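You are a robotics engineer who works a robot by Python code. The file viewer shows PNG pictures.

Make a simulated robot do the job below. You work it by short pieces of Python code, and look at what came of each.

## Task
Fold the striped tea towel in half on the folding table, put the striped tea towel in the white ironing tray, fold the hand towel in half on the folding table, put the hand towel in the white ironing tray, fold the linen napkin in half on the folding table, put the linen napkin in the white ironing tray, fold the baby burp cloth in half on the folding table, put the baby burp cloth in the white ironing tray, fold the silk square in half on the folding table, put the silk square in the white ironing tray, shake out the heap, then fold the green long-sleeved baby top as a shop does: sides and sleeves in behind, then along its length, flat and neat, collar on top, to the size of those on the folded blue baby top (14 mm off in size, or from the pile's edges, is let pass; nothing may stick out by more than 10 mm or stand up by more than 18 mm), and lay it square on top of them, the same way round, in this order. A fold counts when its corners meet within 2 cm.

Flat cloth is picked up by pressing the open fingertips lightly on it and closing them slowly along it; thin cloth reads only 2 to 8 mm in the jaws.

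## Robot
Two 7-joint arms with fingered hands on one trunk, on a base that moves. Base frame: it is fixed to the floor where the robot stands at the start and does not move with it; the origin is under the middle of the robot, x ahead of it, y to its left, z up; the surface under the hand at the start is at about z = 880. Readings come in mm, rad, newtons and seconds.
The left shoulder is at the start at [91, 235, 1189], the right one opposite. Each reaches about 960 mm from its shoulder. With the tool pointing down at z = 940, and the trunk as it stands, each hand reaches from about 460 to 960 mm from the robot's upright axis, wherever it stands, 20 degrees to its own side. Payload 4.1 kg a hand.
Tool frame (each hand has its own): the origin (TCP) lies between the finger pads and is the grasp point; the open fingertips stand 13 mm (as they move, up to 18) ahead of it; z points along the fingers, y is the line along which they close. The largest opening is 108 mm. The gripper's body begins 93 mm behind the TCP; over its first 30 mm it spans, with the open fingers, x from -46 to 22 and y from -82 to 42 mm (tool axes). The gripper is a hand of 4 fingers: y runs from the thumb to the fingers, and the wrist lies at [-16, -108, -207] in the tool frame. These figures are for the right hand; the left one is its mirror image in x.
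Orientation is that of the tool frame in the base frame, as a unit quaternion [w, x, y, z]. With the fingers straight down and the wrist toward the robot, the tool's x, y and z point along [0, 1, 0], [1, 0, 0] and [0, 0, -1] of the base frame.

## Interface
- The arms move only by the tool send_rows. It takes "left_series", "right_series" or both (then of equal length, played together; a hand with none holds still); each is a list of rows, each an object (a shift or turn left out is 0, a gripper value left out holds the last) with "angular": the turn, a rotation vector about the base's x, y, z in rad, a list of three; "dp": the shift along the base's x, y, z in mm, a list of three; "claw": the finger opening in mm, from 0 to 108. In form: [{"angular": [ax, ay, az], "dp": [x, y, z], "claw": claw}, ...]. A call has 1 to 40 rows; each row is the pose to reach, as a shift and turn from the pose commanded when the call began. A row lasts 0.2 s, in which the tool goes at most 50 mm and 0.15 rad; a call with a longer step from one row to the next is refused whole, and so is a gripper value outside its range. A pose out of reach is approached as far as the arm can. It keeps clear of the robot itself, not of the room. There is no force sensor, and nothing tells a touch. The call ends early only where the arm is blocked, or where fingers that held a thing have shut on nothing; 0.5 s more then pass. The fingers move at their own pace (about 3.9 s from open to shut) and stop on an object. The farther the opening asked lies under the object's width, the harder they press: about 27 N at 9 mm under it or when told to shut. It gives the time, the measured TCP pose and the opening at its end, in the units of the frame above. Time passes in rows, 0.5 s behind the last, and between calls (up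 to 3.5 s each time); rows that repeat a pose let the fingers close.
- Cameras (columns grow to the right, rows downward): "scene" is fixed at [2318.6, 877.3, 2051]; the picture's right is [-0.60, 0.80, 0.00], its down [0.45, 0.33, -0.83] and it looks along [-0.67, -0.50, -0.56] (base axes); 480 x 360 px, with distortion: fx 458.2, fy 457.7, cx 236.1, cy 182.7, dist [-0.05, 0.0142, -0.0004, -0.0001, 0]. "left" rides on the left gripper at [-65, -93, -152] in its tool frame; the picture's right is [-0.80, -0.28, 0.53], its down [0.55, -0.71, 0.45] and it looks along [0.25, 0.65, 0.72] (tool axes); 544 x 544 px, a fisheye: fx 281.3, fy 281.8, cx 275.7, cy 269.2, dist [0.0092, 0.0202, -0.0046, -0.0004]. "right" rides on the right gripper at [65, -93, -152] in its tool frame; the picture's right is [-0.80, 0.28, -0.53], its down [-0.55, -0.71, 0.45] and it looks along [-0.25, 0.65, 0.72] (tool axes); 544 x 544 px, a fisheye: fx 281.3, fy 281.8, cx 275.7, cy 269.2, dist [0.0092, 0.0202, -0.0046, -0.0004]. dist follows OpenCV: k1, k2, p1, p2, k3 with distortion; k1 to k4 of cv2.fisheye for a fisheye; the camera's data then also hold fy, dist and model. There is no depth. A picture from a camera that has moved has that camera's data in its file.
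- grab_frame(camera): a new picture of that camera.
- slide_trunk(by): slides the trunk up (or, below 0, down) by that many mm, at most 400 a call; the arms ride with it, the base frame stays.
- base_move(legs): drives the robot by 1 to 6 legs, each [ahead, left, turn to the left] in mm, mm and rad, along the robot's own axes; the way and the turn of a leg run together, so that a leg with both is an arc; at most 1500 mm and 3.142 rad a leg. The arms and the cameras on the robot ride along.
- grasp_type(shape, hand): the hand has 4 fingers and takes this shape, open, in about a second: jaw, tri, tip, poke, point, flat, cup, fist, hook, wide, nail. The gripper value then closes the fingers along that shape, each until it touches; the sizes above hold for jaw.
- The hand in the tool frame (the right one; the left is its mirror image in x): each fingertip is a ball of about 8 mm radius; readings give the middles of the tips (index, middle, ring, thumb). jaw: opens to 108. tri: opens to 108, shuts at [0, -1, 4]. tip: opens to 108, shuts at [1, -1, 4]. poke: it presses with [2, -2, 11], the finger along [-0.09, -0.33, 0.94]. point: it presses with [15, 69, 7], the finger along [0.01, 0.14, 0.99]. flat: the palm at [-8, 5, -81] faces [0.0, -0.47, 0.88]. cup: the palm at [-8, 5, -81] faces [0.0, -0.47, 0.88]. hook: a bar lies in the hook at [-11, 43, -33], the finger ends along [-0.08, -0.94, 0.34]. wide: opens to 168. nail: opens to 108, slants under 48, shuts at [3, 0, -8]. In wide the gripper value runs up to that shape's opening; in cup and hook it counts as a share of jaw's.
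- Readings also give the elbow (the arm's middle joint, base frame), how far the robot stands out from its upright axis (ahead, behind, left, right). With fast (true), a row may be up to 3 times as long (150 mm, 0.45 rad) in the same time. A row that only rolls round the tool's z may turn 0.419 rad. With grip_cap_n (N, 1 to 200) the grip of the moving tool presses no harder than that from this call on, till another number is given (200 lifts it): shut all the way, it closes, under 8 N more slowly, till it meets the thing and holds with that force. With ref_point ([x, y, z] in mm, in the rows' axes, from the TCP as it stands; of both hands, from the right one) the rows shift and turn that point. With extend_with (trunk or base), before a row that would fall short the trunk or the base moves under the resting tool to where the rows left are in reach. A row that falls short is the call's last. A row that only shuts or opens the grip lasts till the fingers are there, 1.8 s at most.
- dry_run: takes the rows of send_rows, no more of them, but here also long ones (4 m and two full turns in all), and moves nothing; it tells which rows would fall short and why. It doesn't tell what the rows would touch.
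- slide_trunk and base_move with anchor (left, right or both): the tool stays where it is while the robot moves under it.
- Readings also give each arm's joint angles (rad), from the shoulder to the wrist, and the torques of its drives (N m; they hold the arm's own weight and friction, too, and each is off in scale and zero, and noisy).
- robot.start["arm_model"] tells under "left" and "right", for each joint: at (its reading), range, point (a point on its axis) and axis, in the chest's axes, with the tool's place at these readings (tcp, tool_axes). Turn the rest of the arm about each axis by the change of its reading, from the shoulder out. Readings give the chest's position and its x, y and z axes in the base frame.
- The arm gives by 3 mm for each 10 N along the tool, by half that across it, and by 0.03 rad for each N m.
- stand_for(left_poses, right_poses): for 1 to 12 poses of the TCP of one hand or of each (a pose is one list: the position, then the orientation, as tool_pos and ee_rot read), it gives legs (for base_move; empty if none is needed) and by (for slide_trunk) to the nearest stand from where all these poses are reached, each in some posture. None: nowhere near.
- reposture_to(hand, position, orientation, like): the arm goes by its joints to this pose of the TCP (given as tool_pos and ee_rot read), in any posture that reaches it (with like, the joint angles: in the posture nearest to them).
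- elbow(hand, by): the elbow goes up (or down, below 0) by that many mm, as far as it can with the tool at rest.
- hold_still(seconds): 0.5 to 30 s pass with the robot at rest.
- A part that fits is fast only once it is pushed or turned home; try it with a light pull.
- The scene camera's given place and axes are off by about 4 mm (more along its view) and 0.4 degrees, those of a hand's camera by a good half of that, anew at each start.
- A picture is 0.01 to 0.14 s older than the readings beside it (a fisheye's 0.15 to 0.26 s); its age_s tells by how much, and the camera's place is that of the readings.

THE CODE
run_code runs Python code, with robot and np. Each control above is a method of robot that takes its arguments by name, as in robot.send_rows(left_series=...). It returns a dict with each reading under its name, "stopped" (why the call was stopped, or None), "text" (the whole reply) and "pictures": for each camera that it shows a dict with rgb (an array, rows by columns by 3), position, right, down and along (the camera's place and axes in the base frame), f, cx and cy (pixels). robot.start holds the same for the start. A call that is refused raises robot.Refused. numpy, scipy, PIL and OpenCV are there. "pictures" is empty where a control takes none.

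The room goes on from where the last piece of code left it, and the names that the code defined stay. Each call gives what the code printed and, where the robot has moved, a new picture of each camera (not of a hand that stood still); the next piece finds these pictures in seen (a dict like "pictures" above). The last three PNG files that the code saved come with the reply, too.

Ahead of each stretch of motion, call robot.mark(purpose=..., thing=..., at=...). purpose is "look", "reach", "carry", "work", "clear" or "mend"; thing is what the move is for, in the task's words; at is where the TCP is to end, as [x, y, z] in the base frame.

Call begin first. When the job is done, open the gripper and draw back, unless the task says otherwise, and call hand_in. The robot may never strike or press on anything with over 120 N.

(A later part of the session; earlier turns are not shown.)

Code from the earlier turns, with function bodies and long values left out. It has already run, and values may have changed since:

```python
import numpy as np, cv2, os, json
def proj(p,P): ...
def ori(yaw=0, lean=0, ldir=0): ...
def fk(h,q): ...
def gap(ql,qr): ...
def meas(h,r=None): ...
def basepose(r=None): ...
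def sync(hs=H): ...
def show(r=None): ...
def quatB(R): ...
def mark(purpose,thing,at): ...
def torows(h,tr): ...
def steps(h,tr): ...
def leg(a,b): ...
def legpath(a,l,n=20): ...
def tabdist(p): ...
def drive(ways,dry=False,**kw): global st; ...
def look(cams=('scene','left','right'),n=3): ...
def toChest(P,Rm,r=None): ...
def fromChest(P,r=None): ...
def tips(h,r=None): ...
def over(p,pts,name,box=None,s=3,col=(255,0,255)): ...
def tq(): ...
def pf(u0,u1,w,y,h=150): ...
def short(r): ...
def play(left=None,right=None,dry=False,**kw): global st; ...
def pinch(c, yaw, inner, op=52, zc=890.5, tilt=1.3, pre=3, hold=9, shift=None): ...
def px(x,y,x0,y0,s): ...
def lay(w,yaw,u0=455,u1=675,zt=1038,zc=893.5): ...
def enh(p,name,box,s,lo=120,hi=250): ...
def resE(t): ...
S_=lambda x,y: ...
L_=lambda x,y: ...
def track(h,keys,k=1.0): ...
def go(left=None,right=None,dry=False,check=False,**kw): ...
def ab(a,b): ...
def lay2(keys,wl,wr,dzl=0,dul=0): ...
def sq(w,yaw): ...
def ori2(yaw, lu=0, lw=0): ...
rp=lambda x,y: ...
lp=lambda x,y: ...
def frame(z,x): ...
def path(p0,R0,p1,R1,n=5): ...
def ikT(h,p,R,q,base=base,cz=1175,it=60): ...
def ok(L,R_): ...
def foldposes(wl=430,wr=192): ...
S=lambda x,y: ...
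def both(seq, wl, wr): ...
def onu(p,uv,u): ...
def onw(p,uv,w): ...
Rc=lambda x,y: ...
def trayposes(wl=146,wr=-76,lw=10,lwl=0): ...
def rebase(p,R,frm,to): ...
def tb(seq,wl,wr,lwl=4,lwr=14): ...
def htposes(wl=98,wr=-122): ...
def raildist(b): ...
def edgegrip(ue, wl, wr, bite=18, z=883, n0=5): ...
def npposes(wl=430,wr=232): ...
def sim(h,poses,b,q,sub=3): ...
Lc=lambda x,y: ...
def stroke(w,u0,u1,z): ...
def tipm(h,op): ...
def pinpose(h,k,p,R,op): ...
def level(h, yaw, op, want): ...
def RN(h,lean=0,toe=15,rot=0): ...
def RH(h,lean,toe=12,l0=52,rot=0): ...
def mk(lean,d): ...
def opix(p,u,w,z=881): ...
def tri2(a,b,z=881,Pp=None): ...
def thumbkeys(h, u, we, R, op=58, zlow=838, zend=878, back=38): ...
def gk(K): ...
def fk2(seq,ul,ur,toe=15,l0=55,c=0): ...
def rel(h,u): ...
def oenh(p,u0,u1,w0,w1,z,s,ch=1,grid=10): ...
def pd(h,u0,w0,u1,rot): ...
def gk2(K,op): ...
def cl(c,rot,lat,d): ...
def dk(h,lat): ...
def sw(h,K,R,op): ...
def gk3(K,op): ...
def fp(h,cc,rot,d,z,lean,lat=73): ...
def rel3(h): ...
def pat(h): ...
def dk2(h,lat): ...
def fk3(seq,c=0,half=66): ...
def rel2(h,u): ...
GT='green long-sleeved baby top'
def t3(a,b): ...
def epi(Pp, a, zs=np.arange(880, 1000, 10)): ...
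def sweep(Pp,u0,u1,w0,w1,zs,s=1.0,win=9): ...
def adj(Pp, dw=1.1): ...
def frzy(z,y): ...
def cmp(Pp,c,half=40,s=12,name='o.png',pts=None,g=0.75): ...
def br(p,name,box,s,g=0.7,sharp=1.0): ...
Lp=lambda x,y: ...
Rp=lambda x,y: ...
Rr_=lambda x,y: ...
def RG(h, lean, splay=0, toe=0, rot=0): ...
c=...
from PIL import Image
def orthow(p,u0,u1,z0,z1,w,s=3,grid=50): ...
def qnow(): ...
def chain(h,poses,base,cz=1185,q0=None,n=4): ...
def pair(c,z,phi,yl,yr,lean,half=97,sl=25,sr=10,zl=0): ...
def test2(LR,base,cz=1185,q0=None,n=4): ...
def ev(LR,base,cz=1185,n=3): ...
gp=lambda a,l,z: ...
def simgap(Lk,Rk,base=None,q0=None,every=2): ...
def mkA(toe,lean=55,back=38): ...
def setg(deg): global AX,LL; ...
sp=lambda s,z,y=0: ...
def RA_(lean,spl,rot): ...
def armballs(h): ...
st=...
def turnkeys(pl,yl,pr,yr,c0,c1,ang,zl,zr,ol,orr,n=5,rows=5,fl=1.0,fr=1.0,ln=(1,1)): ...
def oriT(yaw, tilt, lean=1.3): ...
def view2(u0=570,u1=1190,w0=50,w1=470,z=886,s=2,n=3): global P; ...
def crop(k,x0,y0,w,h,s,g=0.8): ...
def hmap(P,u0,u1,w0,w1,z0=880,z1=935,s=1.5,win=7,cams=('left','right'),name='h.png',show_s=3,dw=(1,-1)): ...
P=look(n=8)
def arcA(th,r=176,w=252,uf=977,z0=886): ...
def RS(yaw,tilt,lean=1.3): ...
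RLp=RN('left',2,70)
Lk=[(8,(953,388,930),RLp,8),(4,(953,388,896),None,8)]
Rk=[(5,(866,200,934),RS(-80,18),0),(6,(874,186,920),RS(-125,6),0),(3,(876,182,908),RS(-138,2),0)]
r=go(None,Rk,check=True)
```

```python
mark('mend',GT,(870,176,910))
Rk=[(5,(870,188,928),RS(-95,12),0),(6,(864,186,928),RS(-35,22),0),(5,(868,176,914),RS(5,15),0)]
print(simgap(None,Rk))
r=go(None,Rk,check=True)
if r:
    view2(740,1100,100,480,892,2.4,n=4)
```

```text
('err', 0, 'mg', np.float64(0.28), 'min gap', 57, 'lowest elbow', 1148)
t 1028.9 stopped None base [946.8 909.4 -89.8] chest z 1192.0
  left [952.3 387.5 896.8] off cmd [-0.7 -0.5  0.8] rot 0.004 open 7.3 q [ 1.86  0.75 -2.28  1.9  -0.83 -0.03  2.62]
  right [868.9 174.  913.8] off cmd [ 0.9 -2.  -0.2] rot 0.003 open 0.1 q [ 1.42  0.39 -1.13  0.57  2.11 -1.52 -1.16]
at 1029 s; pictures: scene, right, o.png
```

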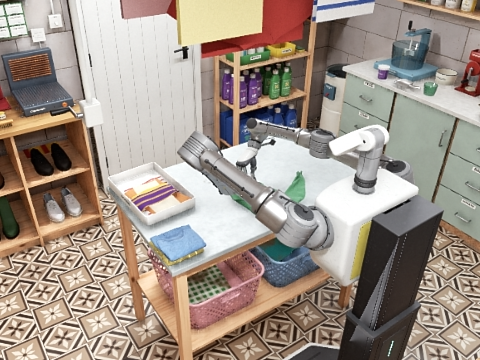

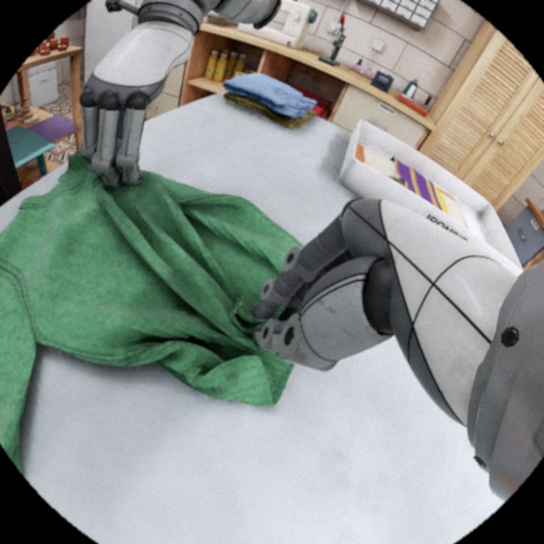

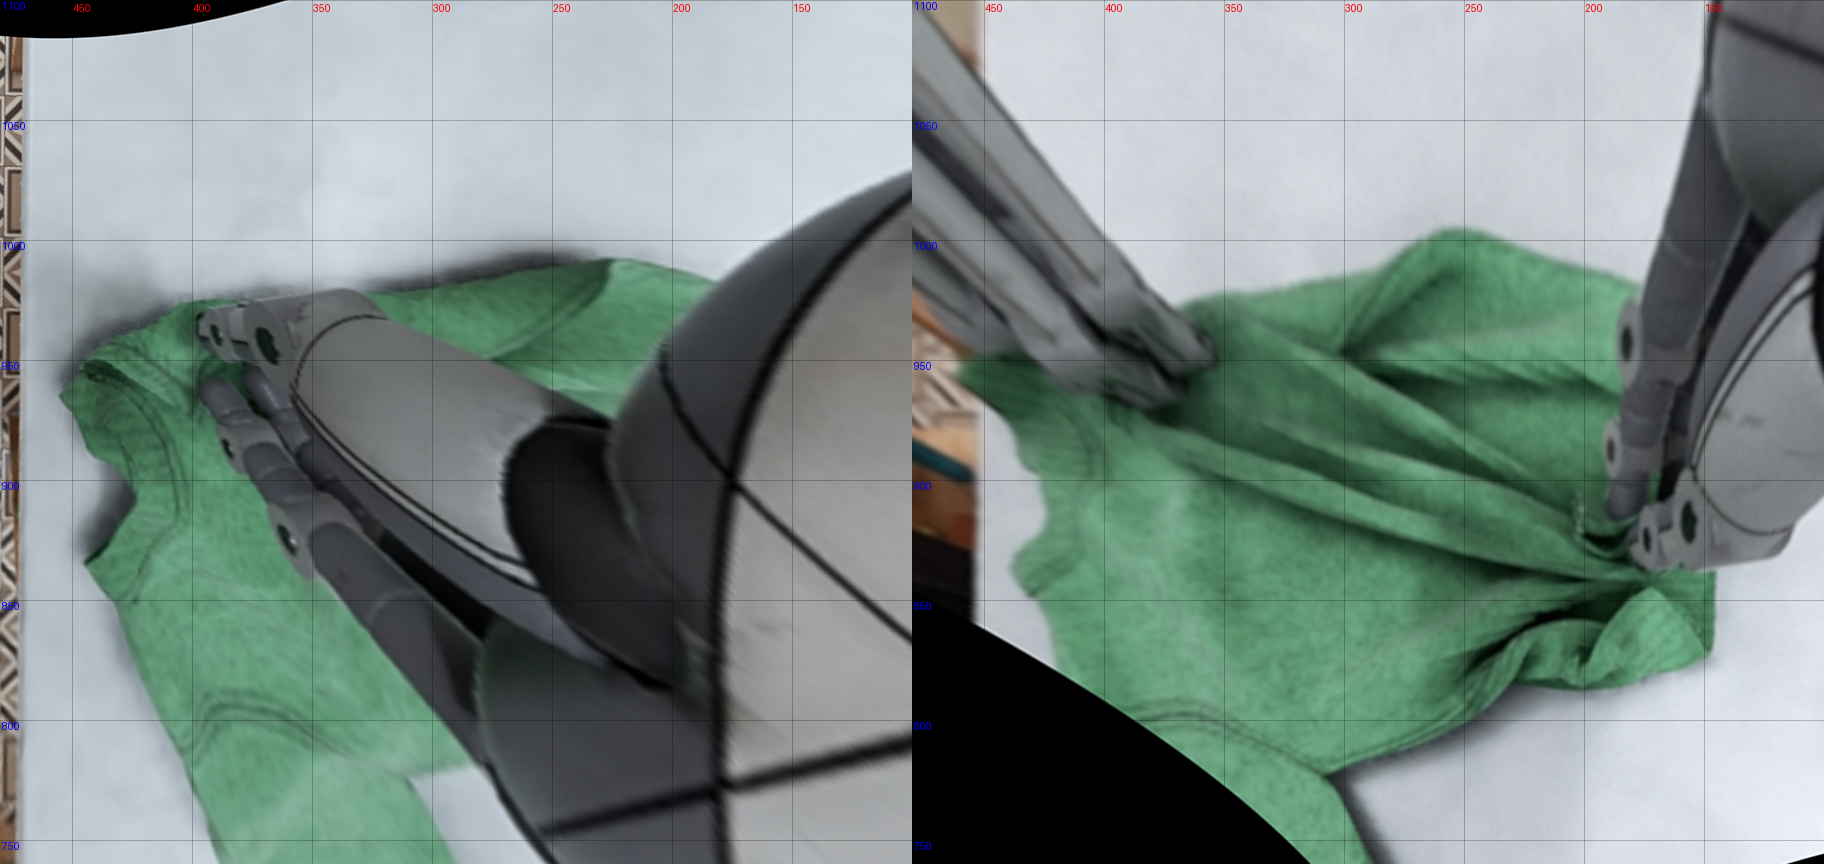

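```python
mark('clear',GT,(780,250,1020))
Rk=[(3,(872,183,907),RS(0,8),0),(8,None,None,42),(1,None,None,42),(4,(870,184,950),None,42),(8,(770,270,1020),RN('right',3,60),30)]
Lk=[(12,None,None,8),(3,(955,388,930),None,8),(9,(1060,330,1020),RN('left',3,60),20)]
print(simgap(Lk,Rk))
r=go(Lk,Rk,check=True)
if r:
    view2(570,1050,100,480,892,2.4,n=6)
    Hh,Q=hmap(P,740,1030,120,470)
```

```text
('err', 0, 'mg', np.float64(0.28), 'min gap', 139, 'lowest elbow', 1149)
t 1036.5 stopped None base [946.8 909.4 -89.8] chest z 1189.9
  left [1059.9  330.1 1020.1] off cmd [-0.1  0.1  0.1] rot 0.003 open 18.6 q [ 1.95  1.14 -2.17  1.88 -0.76  0.31  2.55]
  right [ 770.1  270.2 1020.1] off cmd [0.1 0.2 0.1] rot 0.002 open 29.8 q [ 1.57  1.26 -1.54  2.01  1.74 -0.63 -0.03]
at 1036 s; pictures: scene, right, left, o.png, h.png
```

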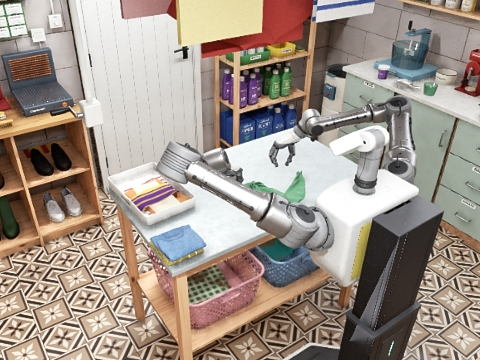

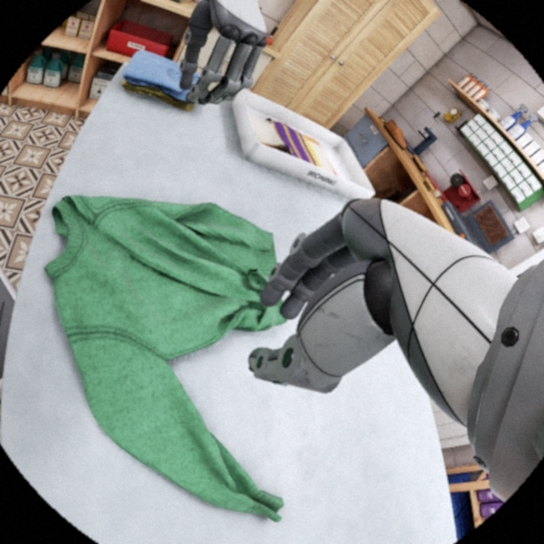

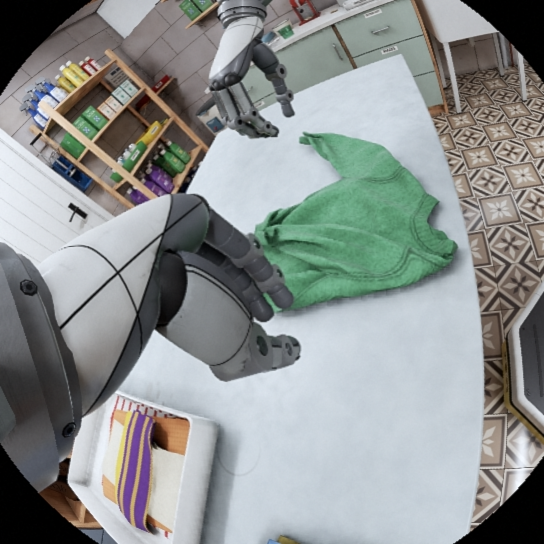

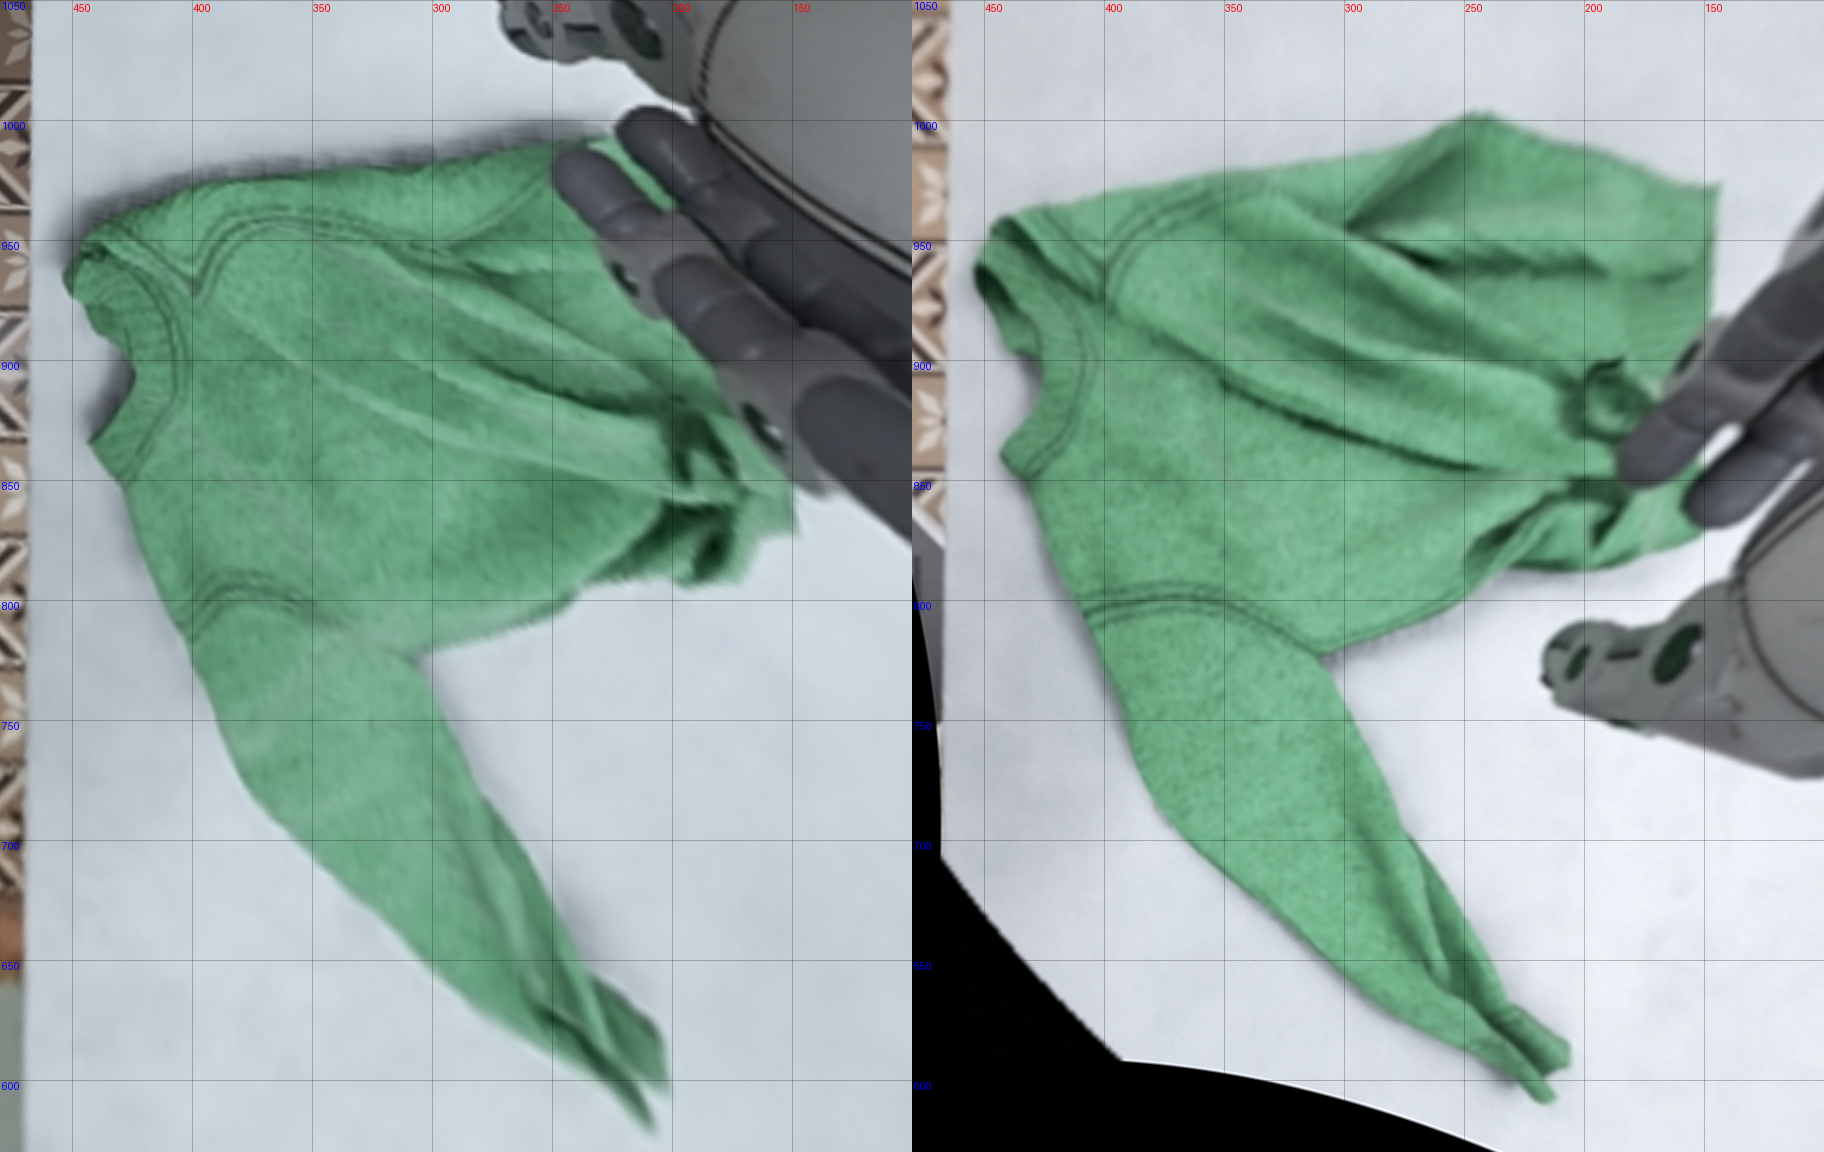

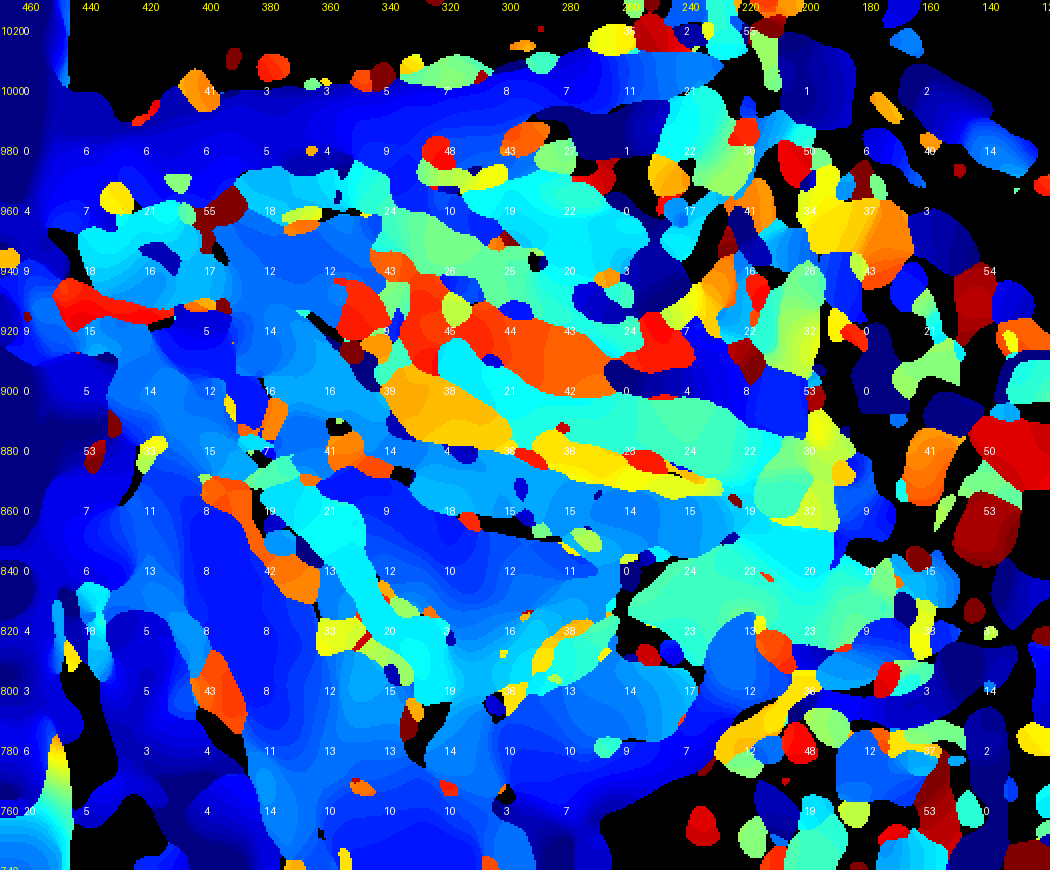

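```python
cB=np.array([619,229.])
mark('reach',GT,(*cB,893))
Lk=[(11,(860,315,990),oriT(-72,0),50)]
Rk=[(11,(560,440,1010),RN('right',5,65),10)]
print(simgap(Lk,Rk))
r=go(Lk,Rk,check=True)
if r:
    drive([(835,895,-90)])
    Lk=[(8,(*cB,935),oriT(-58,-4),58)]
    print(simgap(Lk,None),ok(Lk+[(4,(*cB,892.8),None,56)],None))
    if ok(Lk+[(4,(*cB,892.8),None,56)],None)=='OK':
        r=go(Lk,None,check=True)
        if r: view2(560,900,100,480,892,2.4,n=4)
```

```text
('err', 0, 'mg', np.float64(0.21), 'min gap', 147, 'lowest elbow', 1295)
t 1041.3 stopped None base [946.8 909.4 -89.8] chest z 1190.2
  left [859.6 316.  990. ] off cmd [-0.4  1.   0. ] rot 0.003 open 48.7 q [ 1.9   0.42 -1.77  1.94  1.19 -1.43  2.31]
  right [ 559.7  440.4 1010.3] off cmd [-0.3  0.4  0.3] rot 0.006 open 8.5 q [ 1.36  1.9  -1.47  2.21  2.32 -0.74 -0.87]
leg [  14.2  -111.79   -0.  ] least distance to the table 419.0
t 1042.7 stopped None base [837.3 890.7 -89.9] chest z 1190.2
  left [751.8 301.7 990.3] off cmd [0. 0. 0.] rot 0.000 open 48.7 q [ 1.9   0.42 -1.77  1.95  1.19 -1.42  2.31]
  right [ 452.4  426.6 1012.2] off cmd [0. 0. 0.] rot 0.000 open 9.2 q [ 1.37  1.9  -1.47  2.21  2.32 -0.74 -0.86]
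('err', 0, 'mg', np.float64(0.31), 'min gap', 68, 'lowest elbow', 1235) OK
t 1044.7 stopped None base [837.3 890.7 -89.9] chest z 1190.4
  left [615.4 228.7 934.5] off cmd [-3.6 -0.3 -0.5] rot 0.009 open 57.0 q [ 1.8  -0.05 -1.75  1.16  1.28 -1.44  2.23]
  right [ 448.5  426.2 1010.7] off cmd [-3.9 -0.4 -1.5] rot 0.003 open 9.2 q [ 1.36  1.9  -1.46  2.21  2.31 -0.74 -0.86]
at 1045 s; pictures: scene, right, left, o.png
```

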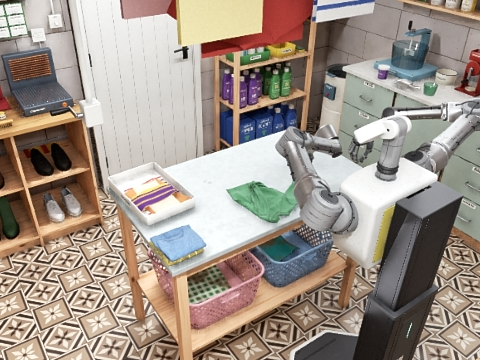

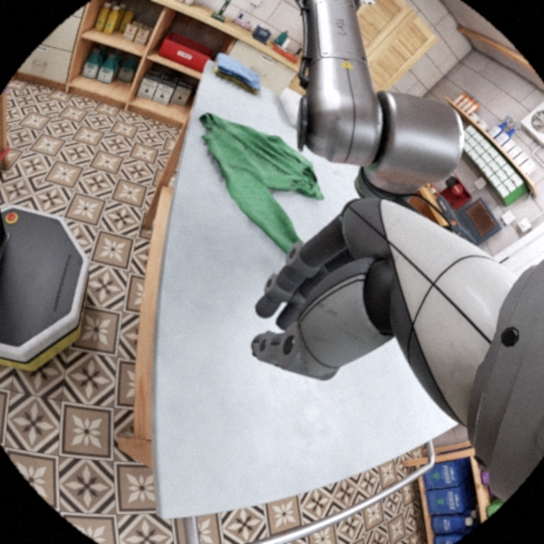

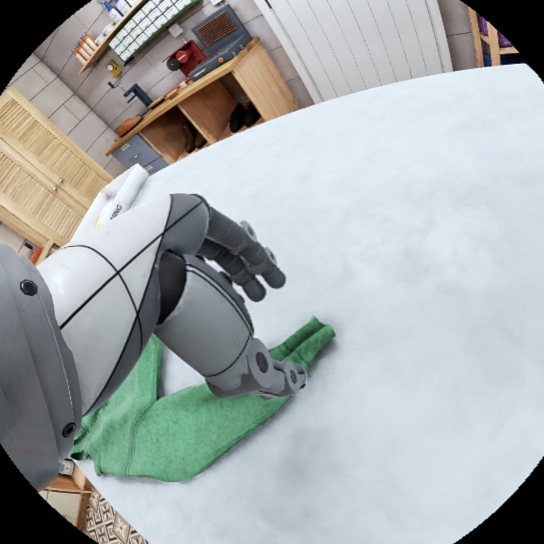

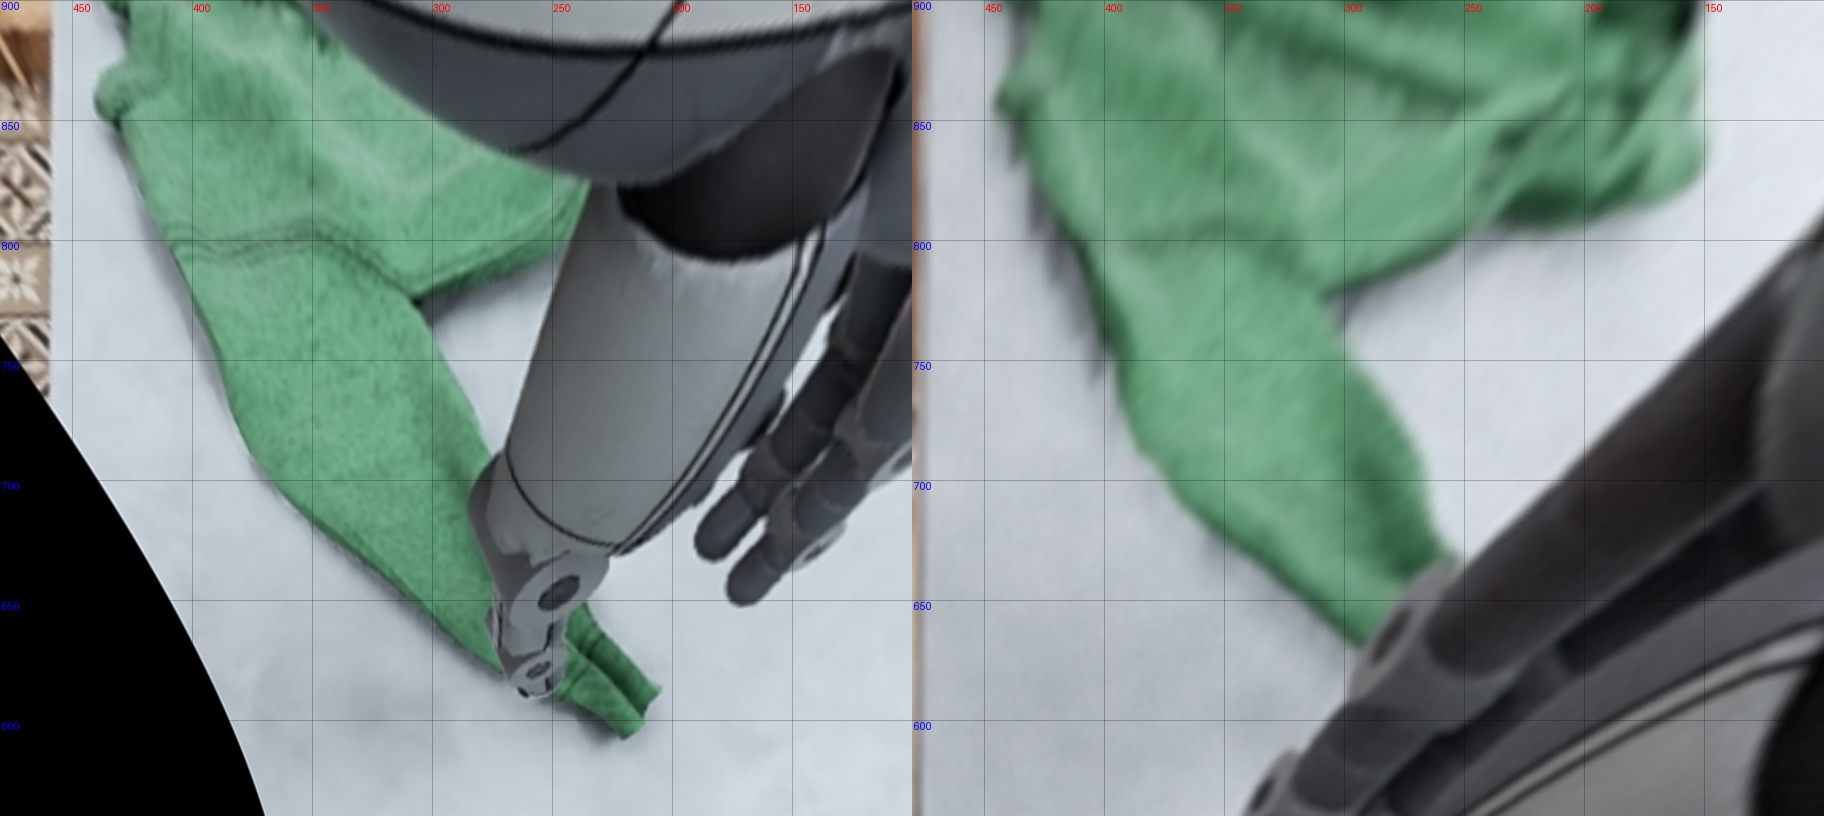

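```python
sync()
cB=np.array([622,232.])
def arcB(th,r,w,uf=820,z0=886):
    t=np.radians(th); return np.array([uf-r*np.cos(t),w,z0+r*np.sin(t)])
RM=lambda yaw,tilt: oriT(-180-yaw,-tilt)   # mirror of the right hand's poses
Lk=[(4,(*cB,892.8),RM(-124,4),56),(1,None,None,56),(11,None,None,0),(3,None,None,0)]
r=go(Lk,None,check=True,grip_cap_n=8)
if r and st['left_opening']>1.0:
    mark('work',GT,(958,247,1008))
    Lk=[(4,arcB(15,195,233),RM(-120,6),0),(5,arcB(50,191,238),RM(-108,15),0),(6,arcB(90,185,244),RM(-90,25),0),(3,arcB(115,185,247),RM(-75,28),0),(4,(958,247,1008),RM(-60,30),0)]
    Rk=[(6,None,None,10),(12,(690,400,1000),RN('right',6,55),8)]
    print(simgap(Lk,Rk))
    r=go(Lk,Rk,check=True)
    if r: view2(720,1050,100,480,888,2.4,n=4)
```

```text
t 1050.9 stopped None base [837.3 890.7 -89.9] chest z 1189.6
  left [622.9 232.2 892.9] off cmd [0.9 0.2 0.1] rot 0.005 open 9.7 q [ 1.69 -0.06 -1.73  1.16  1.17 -1.47  2.28]
  right [ 448.7  426.2 1010.8] off cmd [ 0.1 -0.1  0.1] rot 0.000 open 9.2 q [ 1.37  1.9  -1.46  2.21  2.32 -0.74 -0.86]
('err', 12, 'mg', np.float64(0.02), 'min gap', 65, 'lowest elbow', 1200)
t 1056.6 stopped None base [837.3 890.7 -89.9] chest z 1190.3
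  left [ 959.9  246.6 1008.6] off cmd [ 1.9 -0.4  0.6] rot 0.006 open 6.5 q [ 1.6   1.18 -1.68  1.94  1.84 -0.4   0.59]
  right [690.2 399.6 999.8] off cmd [ 0.2 -0.4 -0.2] rot 0.005 open 7.2 q [ 1.42  1.43 -1.59  2.52  0.92 -0.59  0.76]
at 1057 s; pictures: scene, right, left, o.png
```

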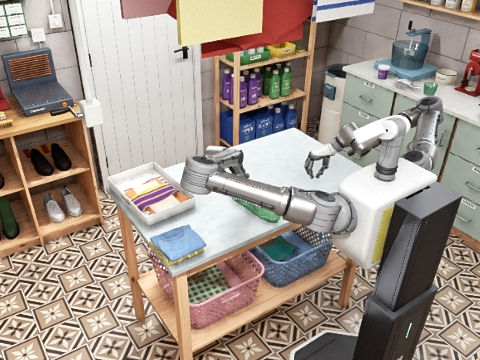

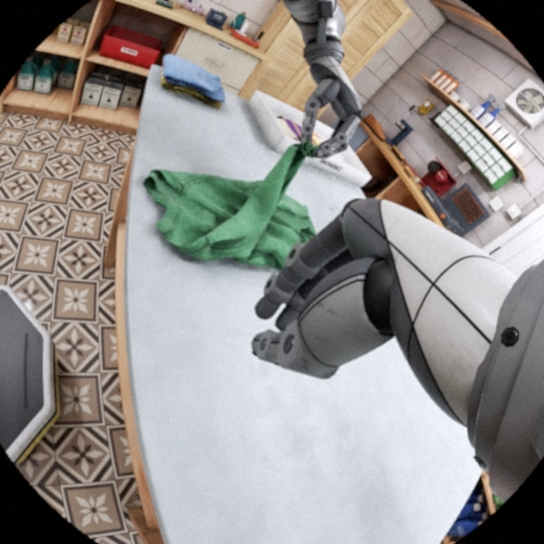

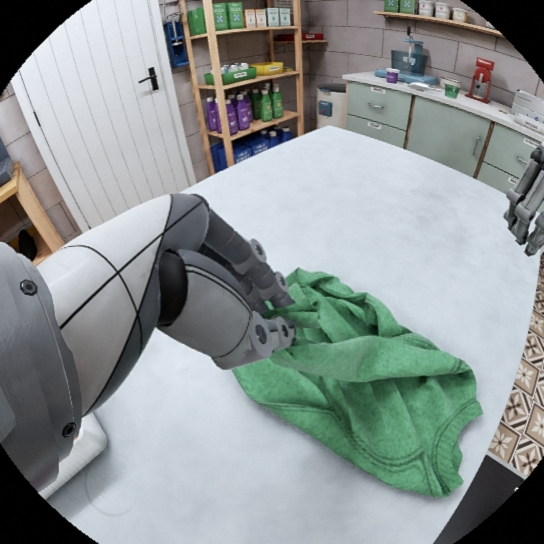

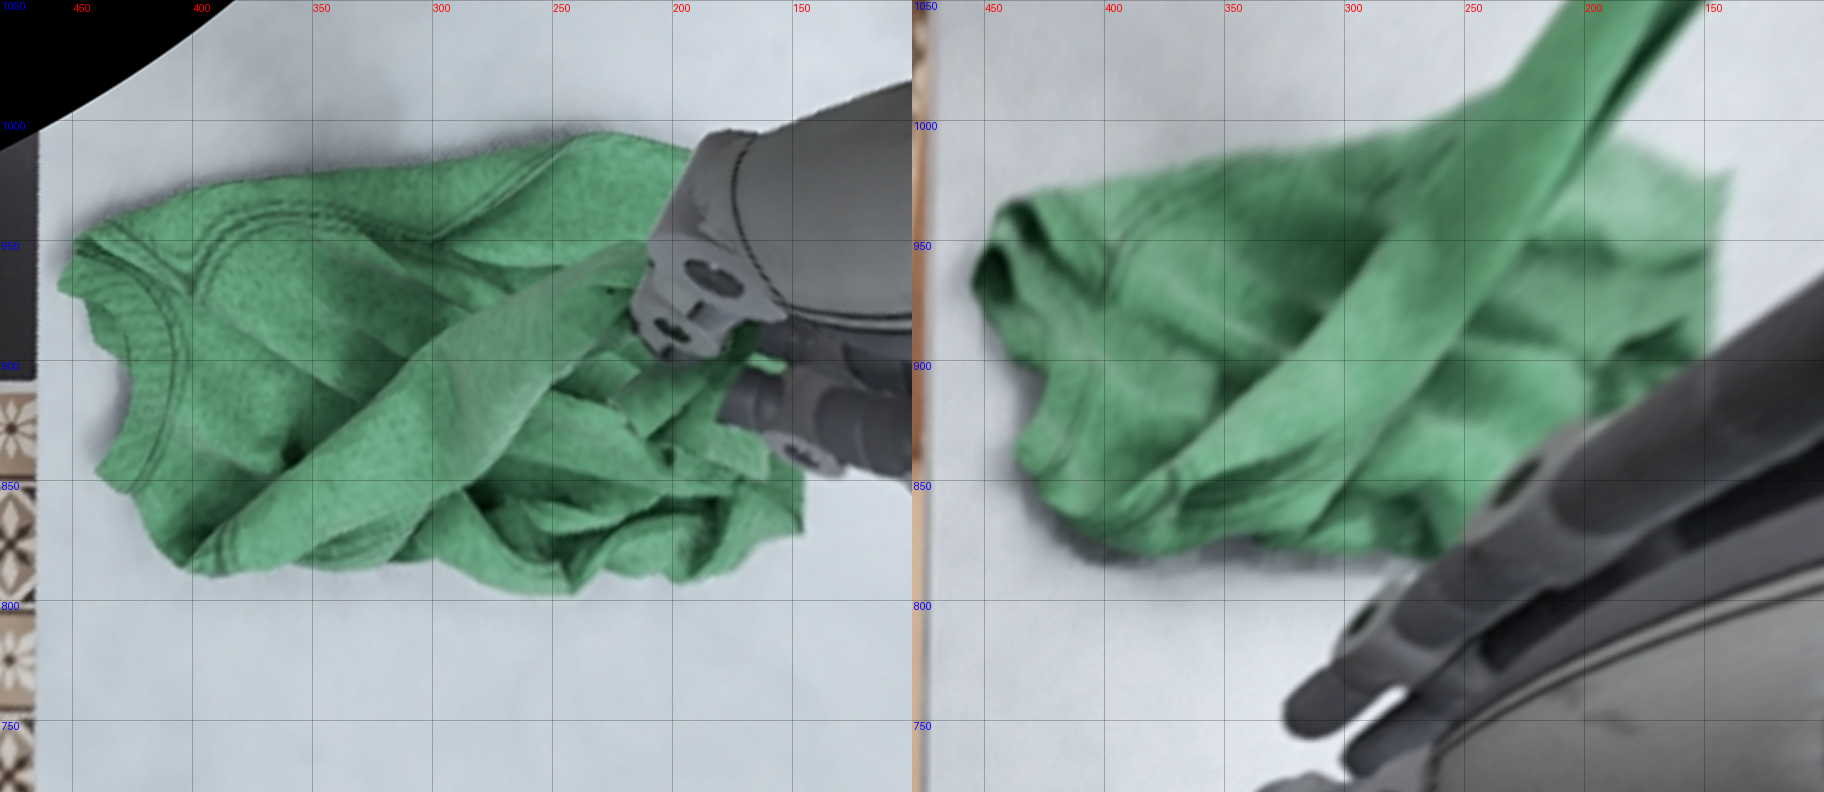

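```python
mark('work',GT,(922,190,914))
RRp=RN('right',2,70)
Lk=[(8,(962,246,978),RM(-55,30),0),(4,(962,244,965),None,0),(8,(942,204,940),RM(-30,25),0),(5,(924,190,918),RM(0,15),0)]
Rk=[(7,(826,384,945),RRp,8),(3,(838,383,915),None,8),(2,(842,383,896),None,8)]
print(simgap(Lk,Rk))
r=go(Lk,Rk,check=True)
if r: view2(720,1050,100,480,892,2.4,n=4)
```

```text
('err', 0, 'mg', np.float64(0.04), 'min gap', 125, 'lowest elbow', 1145)
t 1062.8 stopped None base [837.3 890.7 -89.9] chest z 1191.2
  left [925.5 189.2 918.1] off cmd [ 1.5 -0.8  0.1] rot 0.013 open 6.5 q [ 1.36  0.61 -1.2   1.02  2.17 -1.32 -0.91]
  right [842.7 383.1 897. ] off cmd [0.7 0.1 1. ] rot 0.004 open 5.2 q [ 1.36  0.88 -1.64  2.23  0.83 -0.65  0.71]
at 1063 s; pictures: scene, right, left, o.png
```

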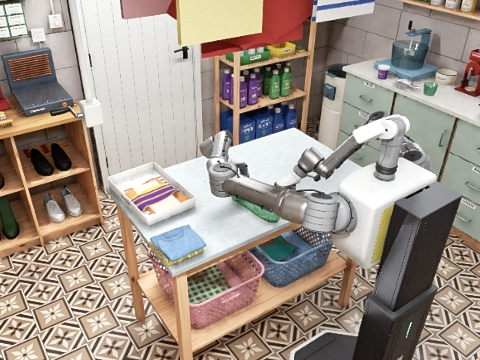

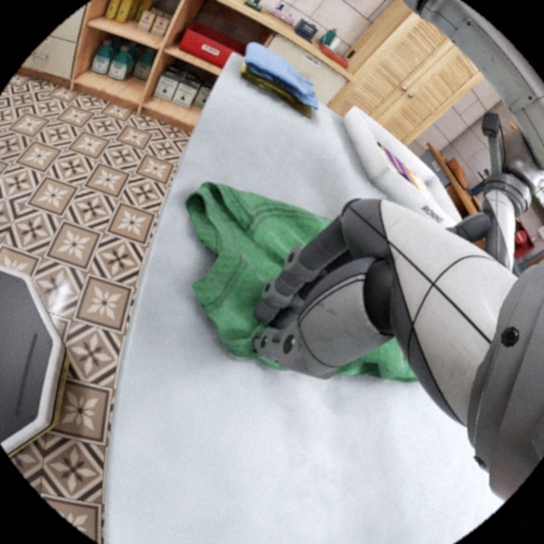

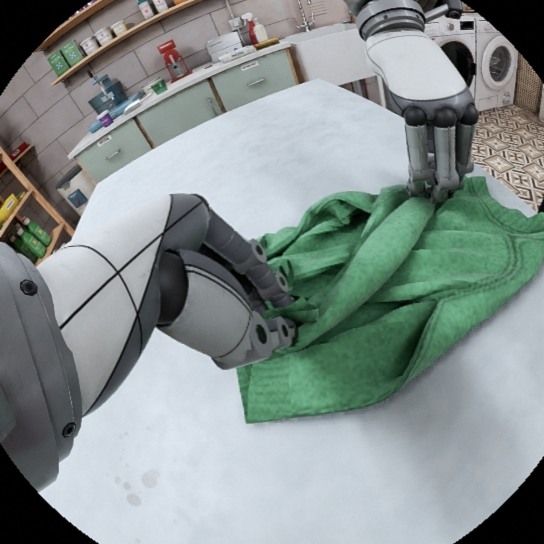

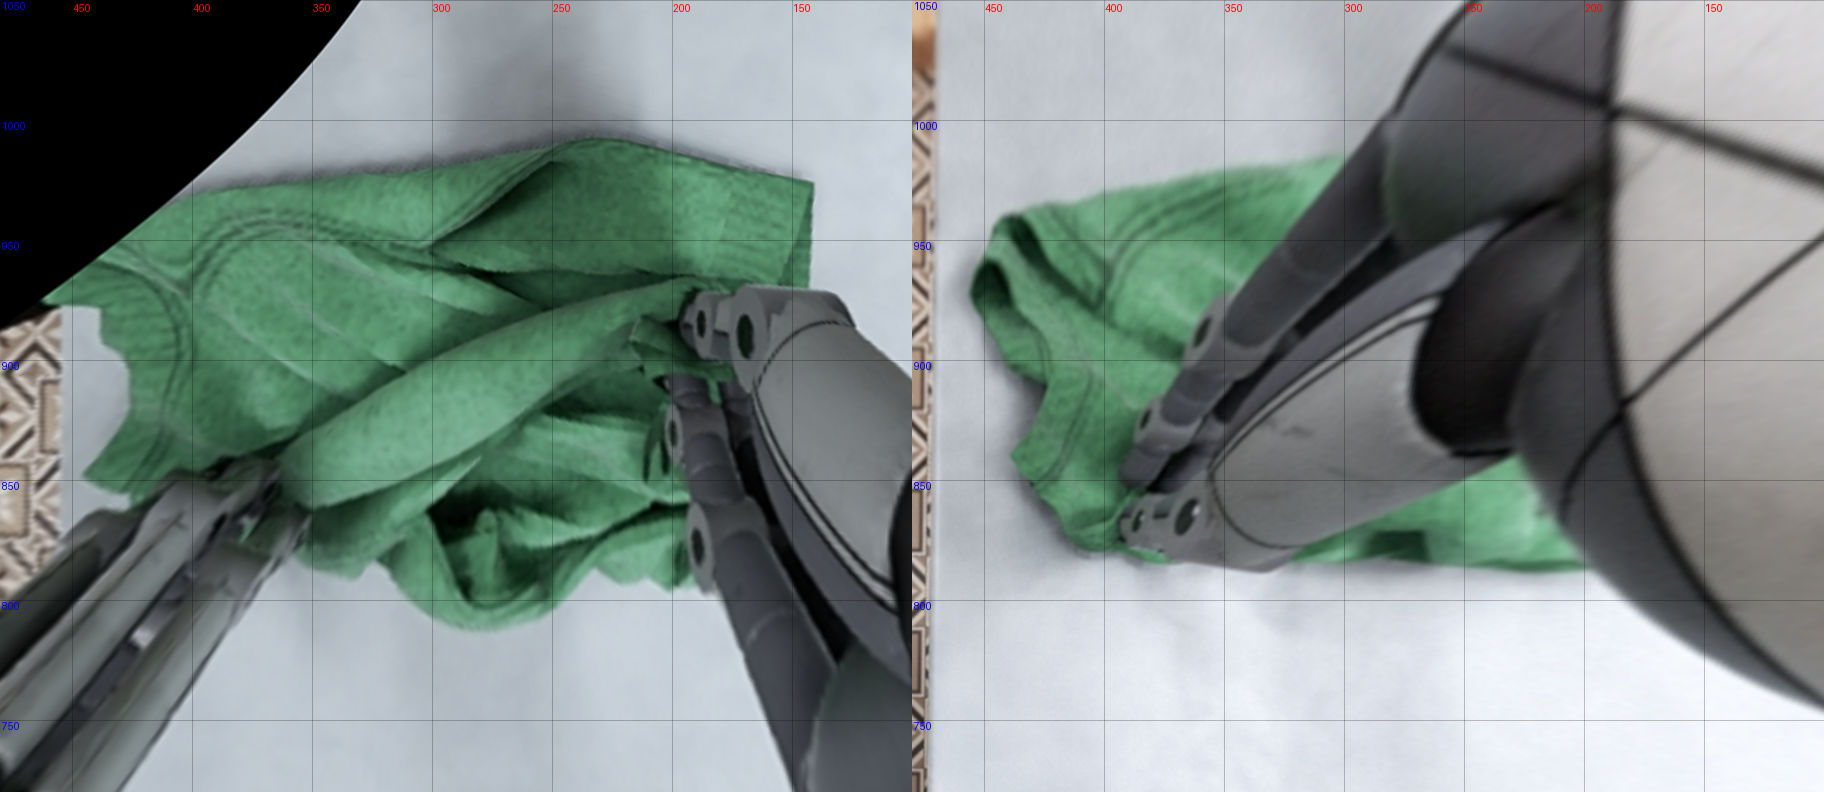

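```python
import inspect
show()
P=view2(760,1040,100,500,z=892,s=2.5,n=2)
```

```text
t 1062.8 stopped None base [837.3 890.7 -89.9] chest z 1191.2
  left [925.5 189.2 918.1] off cmd [ 1.5 -0.8  0.1] rot 0.013 open 6.5 q [ 1.36  0.61 -1.2   1.02  2.17 -1.32 -0.91]
  right [842.7 383.1 897. ] off cmd [0.7 0.1 1. ] rot 0.004 open 5.2 q [ 1.36  0.88 -1.64  2.23  0.83 -0.65  0.71]
at 1063 s; pictures: o.png
```

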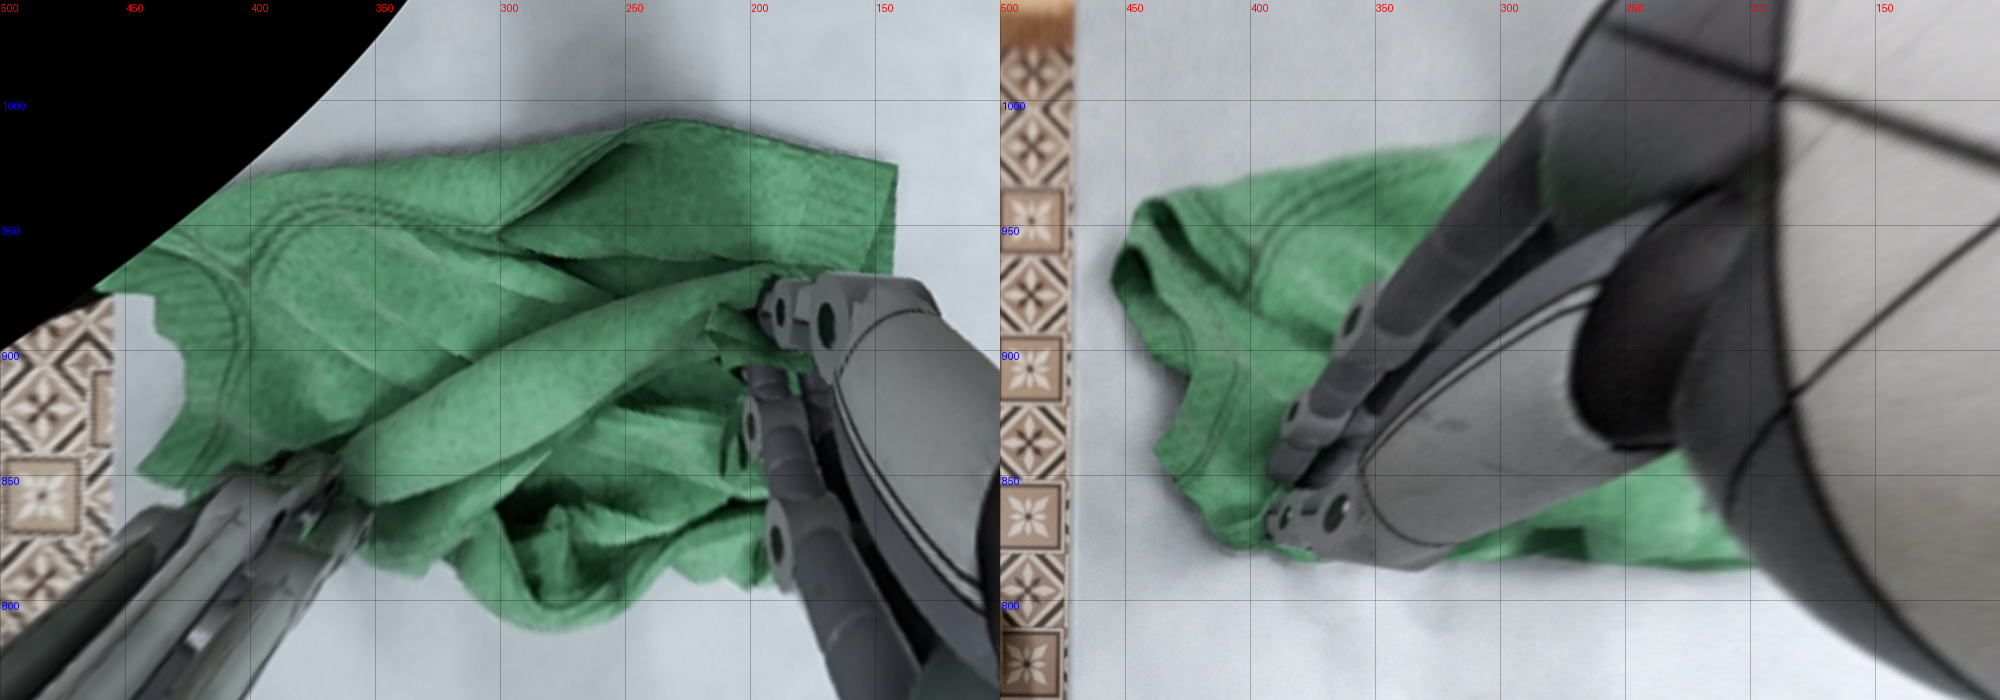

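```python
Image.fromarray(np.hstack([crop('left',0,0,544,544,1.8),crop('right',0,0,544,544,1.8)])).save('a.png')
print(tips('left').round(0)); print(tips('right').round(0))
c=proj(P['scene'],np.array([[900,300,890.]]))[0]; print(c)
Image.fromarray(crop('scene',int(c[0])-60,int(c[1])-50,120,90,8)).save('b.png')
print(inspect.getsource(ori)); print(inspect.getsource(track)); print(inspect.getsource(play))
```

```text
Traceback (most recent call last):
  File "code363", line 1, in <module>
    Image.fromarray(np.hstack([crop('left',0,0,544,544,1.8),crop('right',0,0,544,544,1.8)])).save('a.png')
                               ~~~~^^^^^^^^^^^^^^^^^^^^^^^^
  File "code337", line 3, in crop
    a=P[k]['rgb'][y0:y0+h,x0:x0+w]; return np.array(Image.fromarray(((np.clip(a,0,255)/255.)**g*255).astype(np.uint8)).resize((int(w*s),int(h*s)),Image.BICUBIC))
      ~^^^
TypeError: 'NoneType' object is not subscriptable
at 1063 s; pictures: none, as the robot has not moved
```

```python
P=look(n=2)
Image.fromarray(np.hstack([crop('left',0,0,544,544,1.8),crop('right',0,0,544,544,1.8)])).save('a.png')
print(tips('left').round(0)); print(tips('right').round(0))
c=proj(P['scene'],np.array([[900,300,890.]]))[0]; print(c)
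Image.fromarray(crop('scene',int(c[0])-60,int(c[1])-50,120,90,8)).save('b.png')
```

```text
[[915. 199. 918.]
 [915. 181. 912.]
 [920. 162. 910.]
 [932. 192. 917.]]
[[854. 388. 892.]
 [849. 371. 893.]
 [837. 356. 897.]
 [833. 387. 893.]]
[260.33468275 200.03364115]
at 1063 s; pictures: a.png, b.png
```

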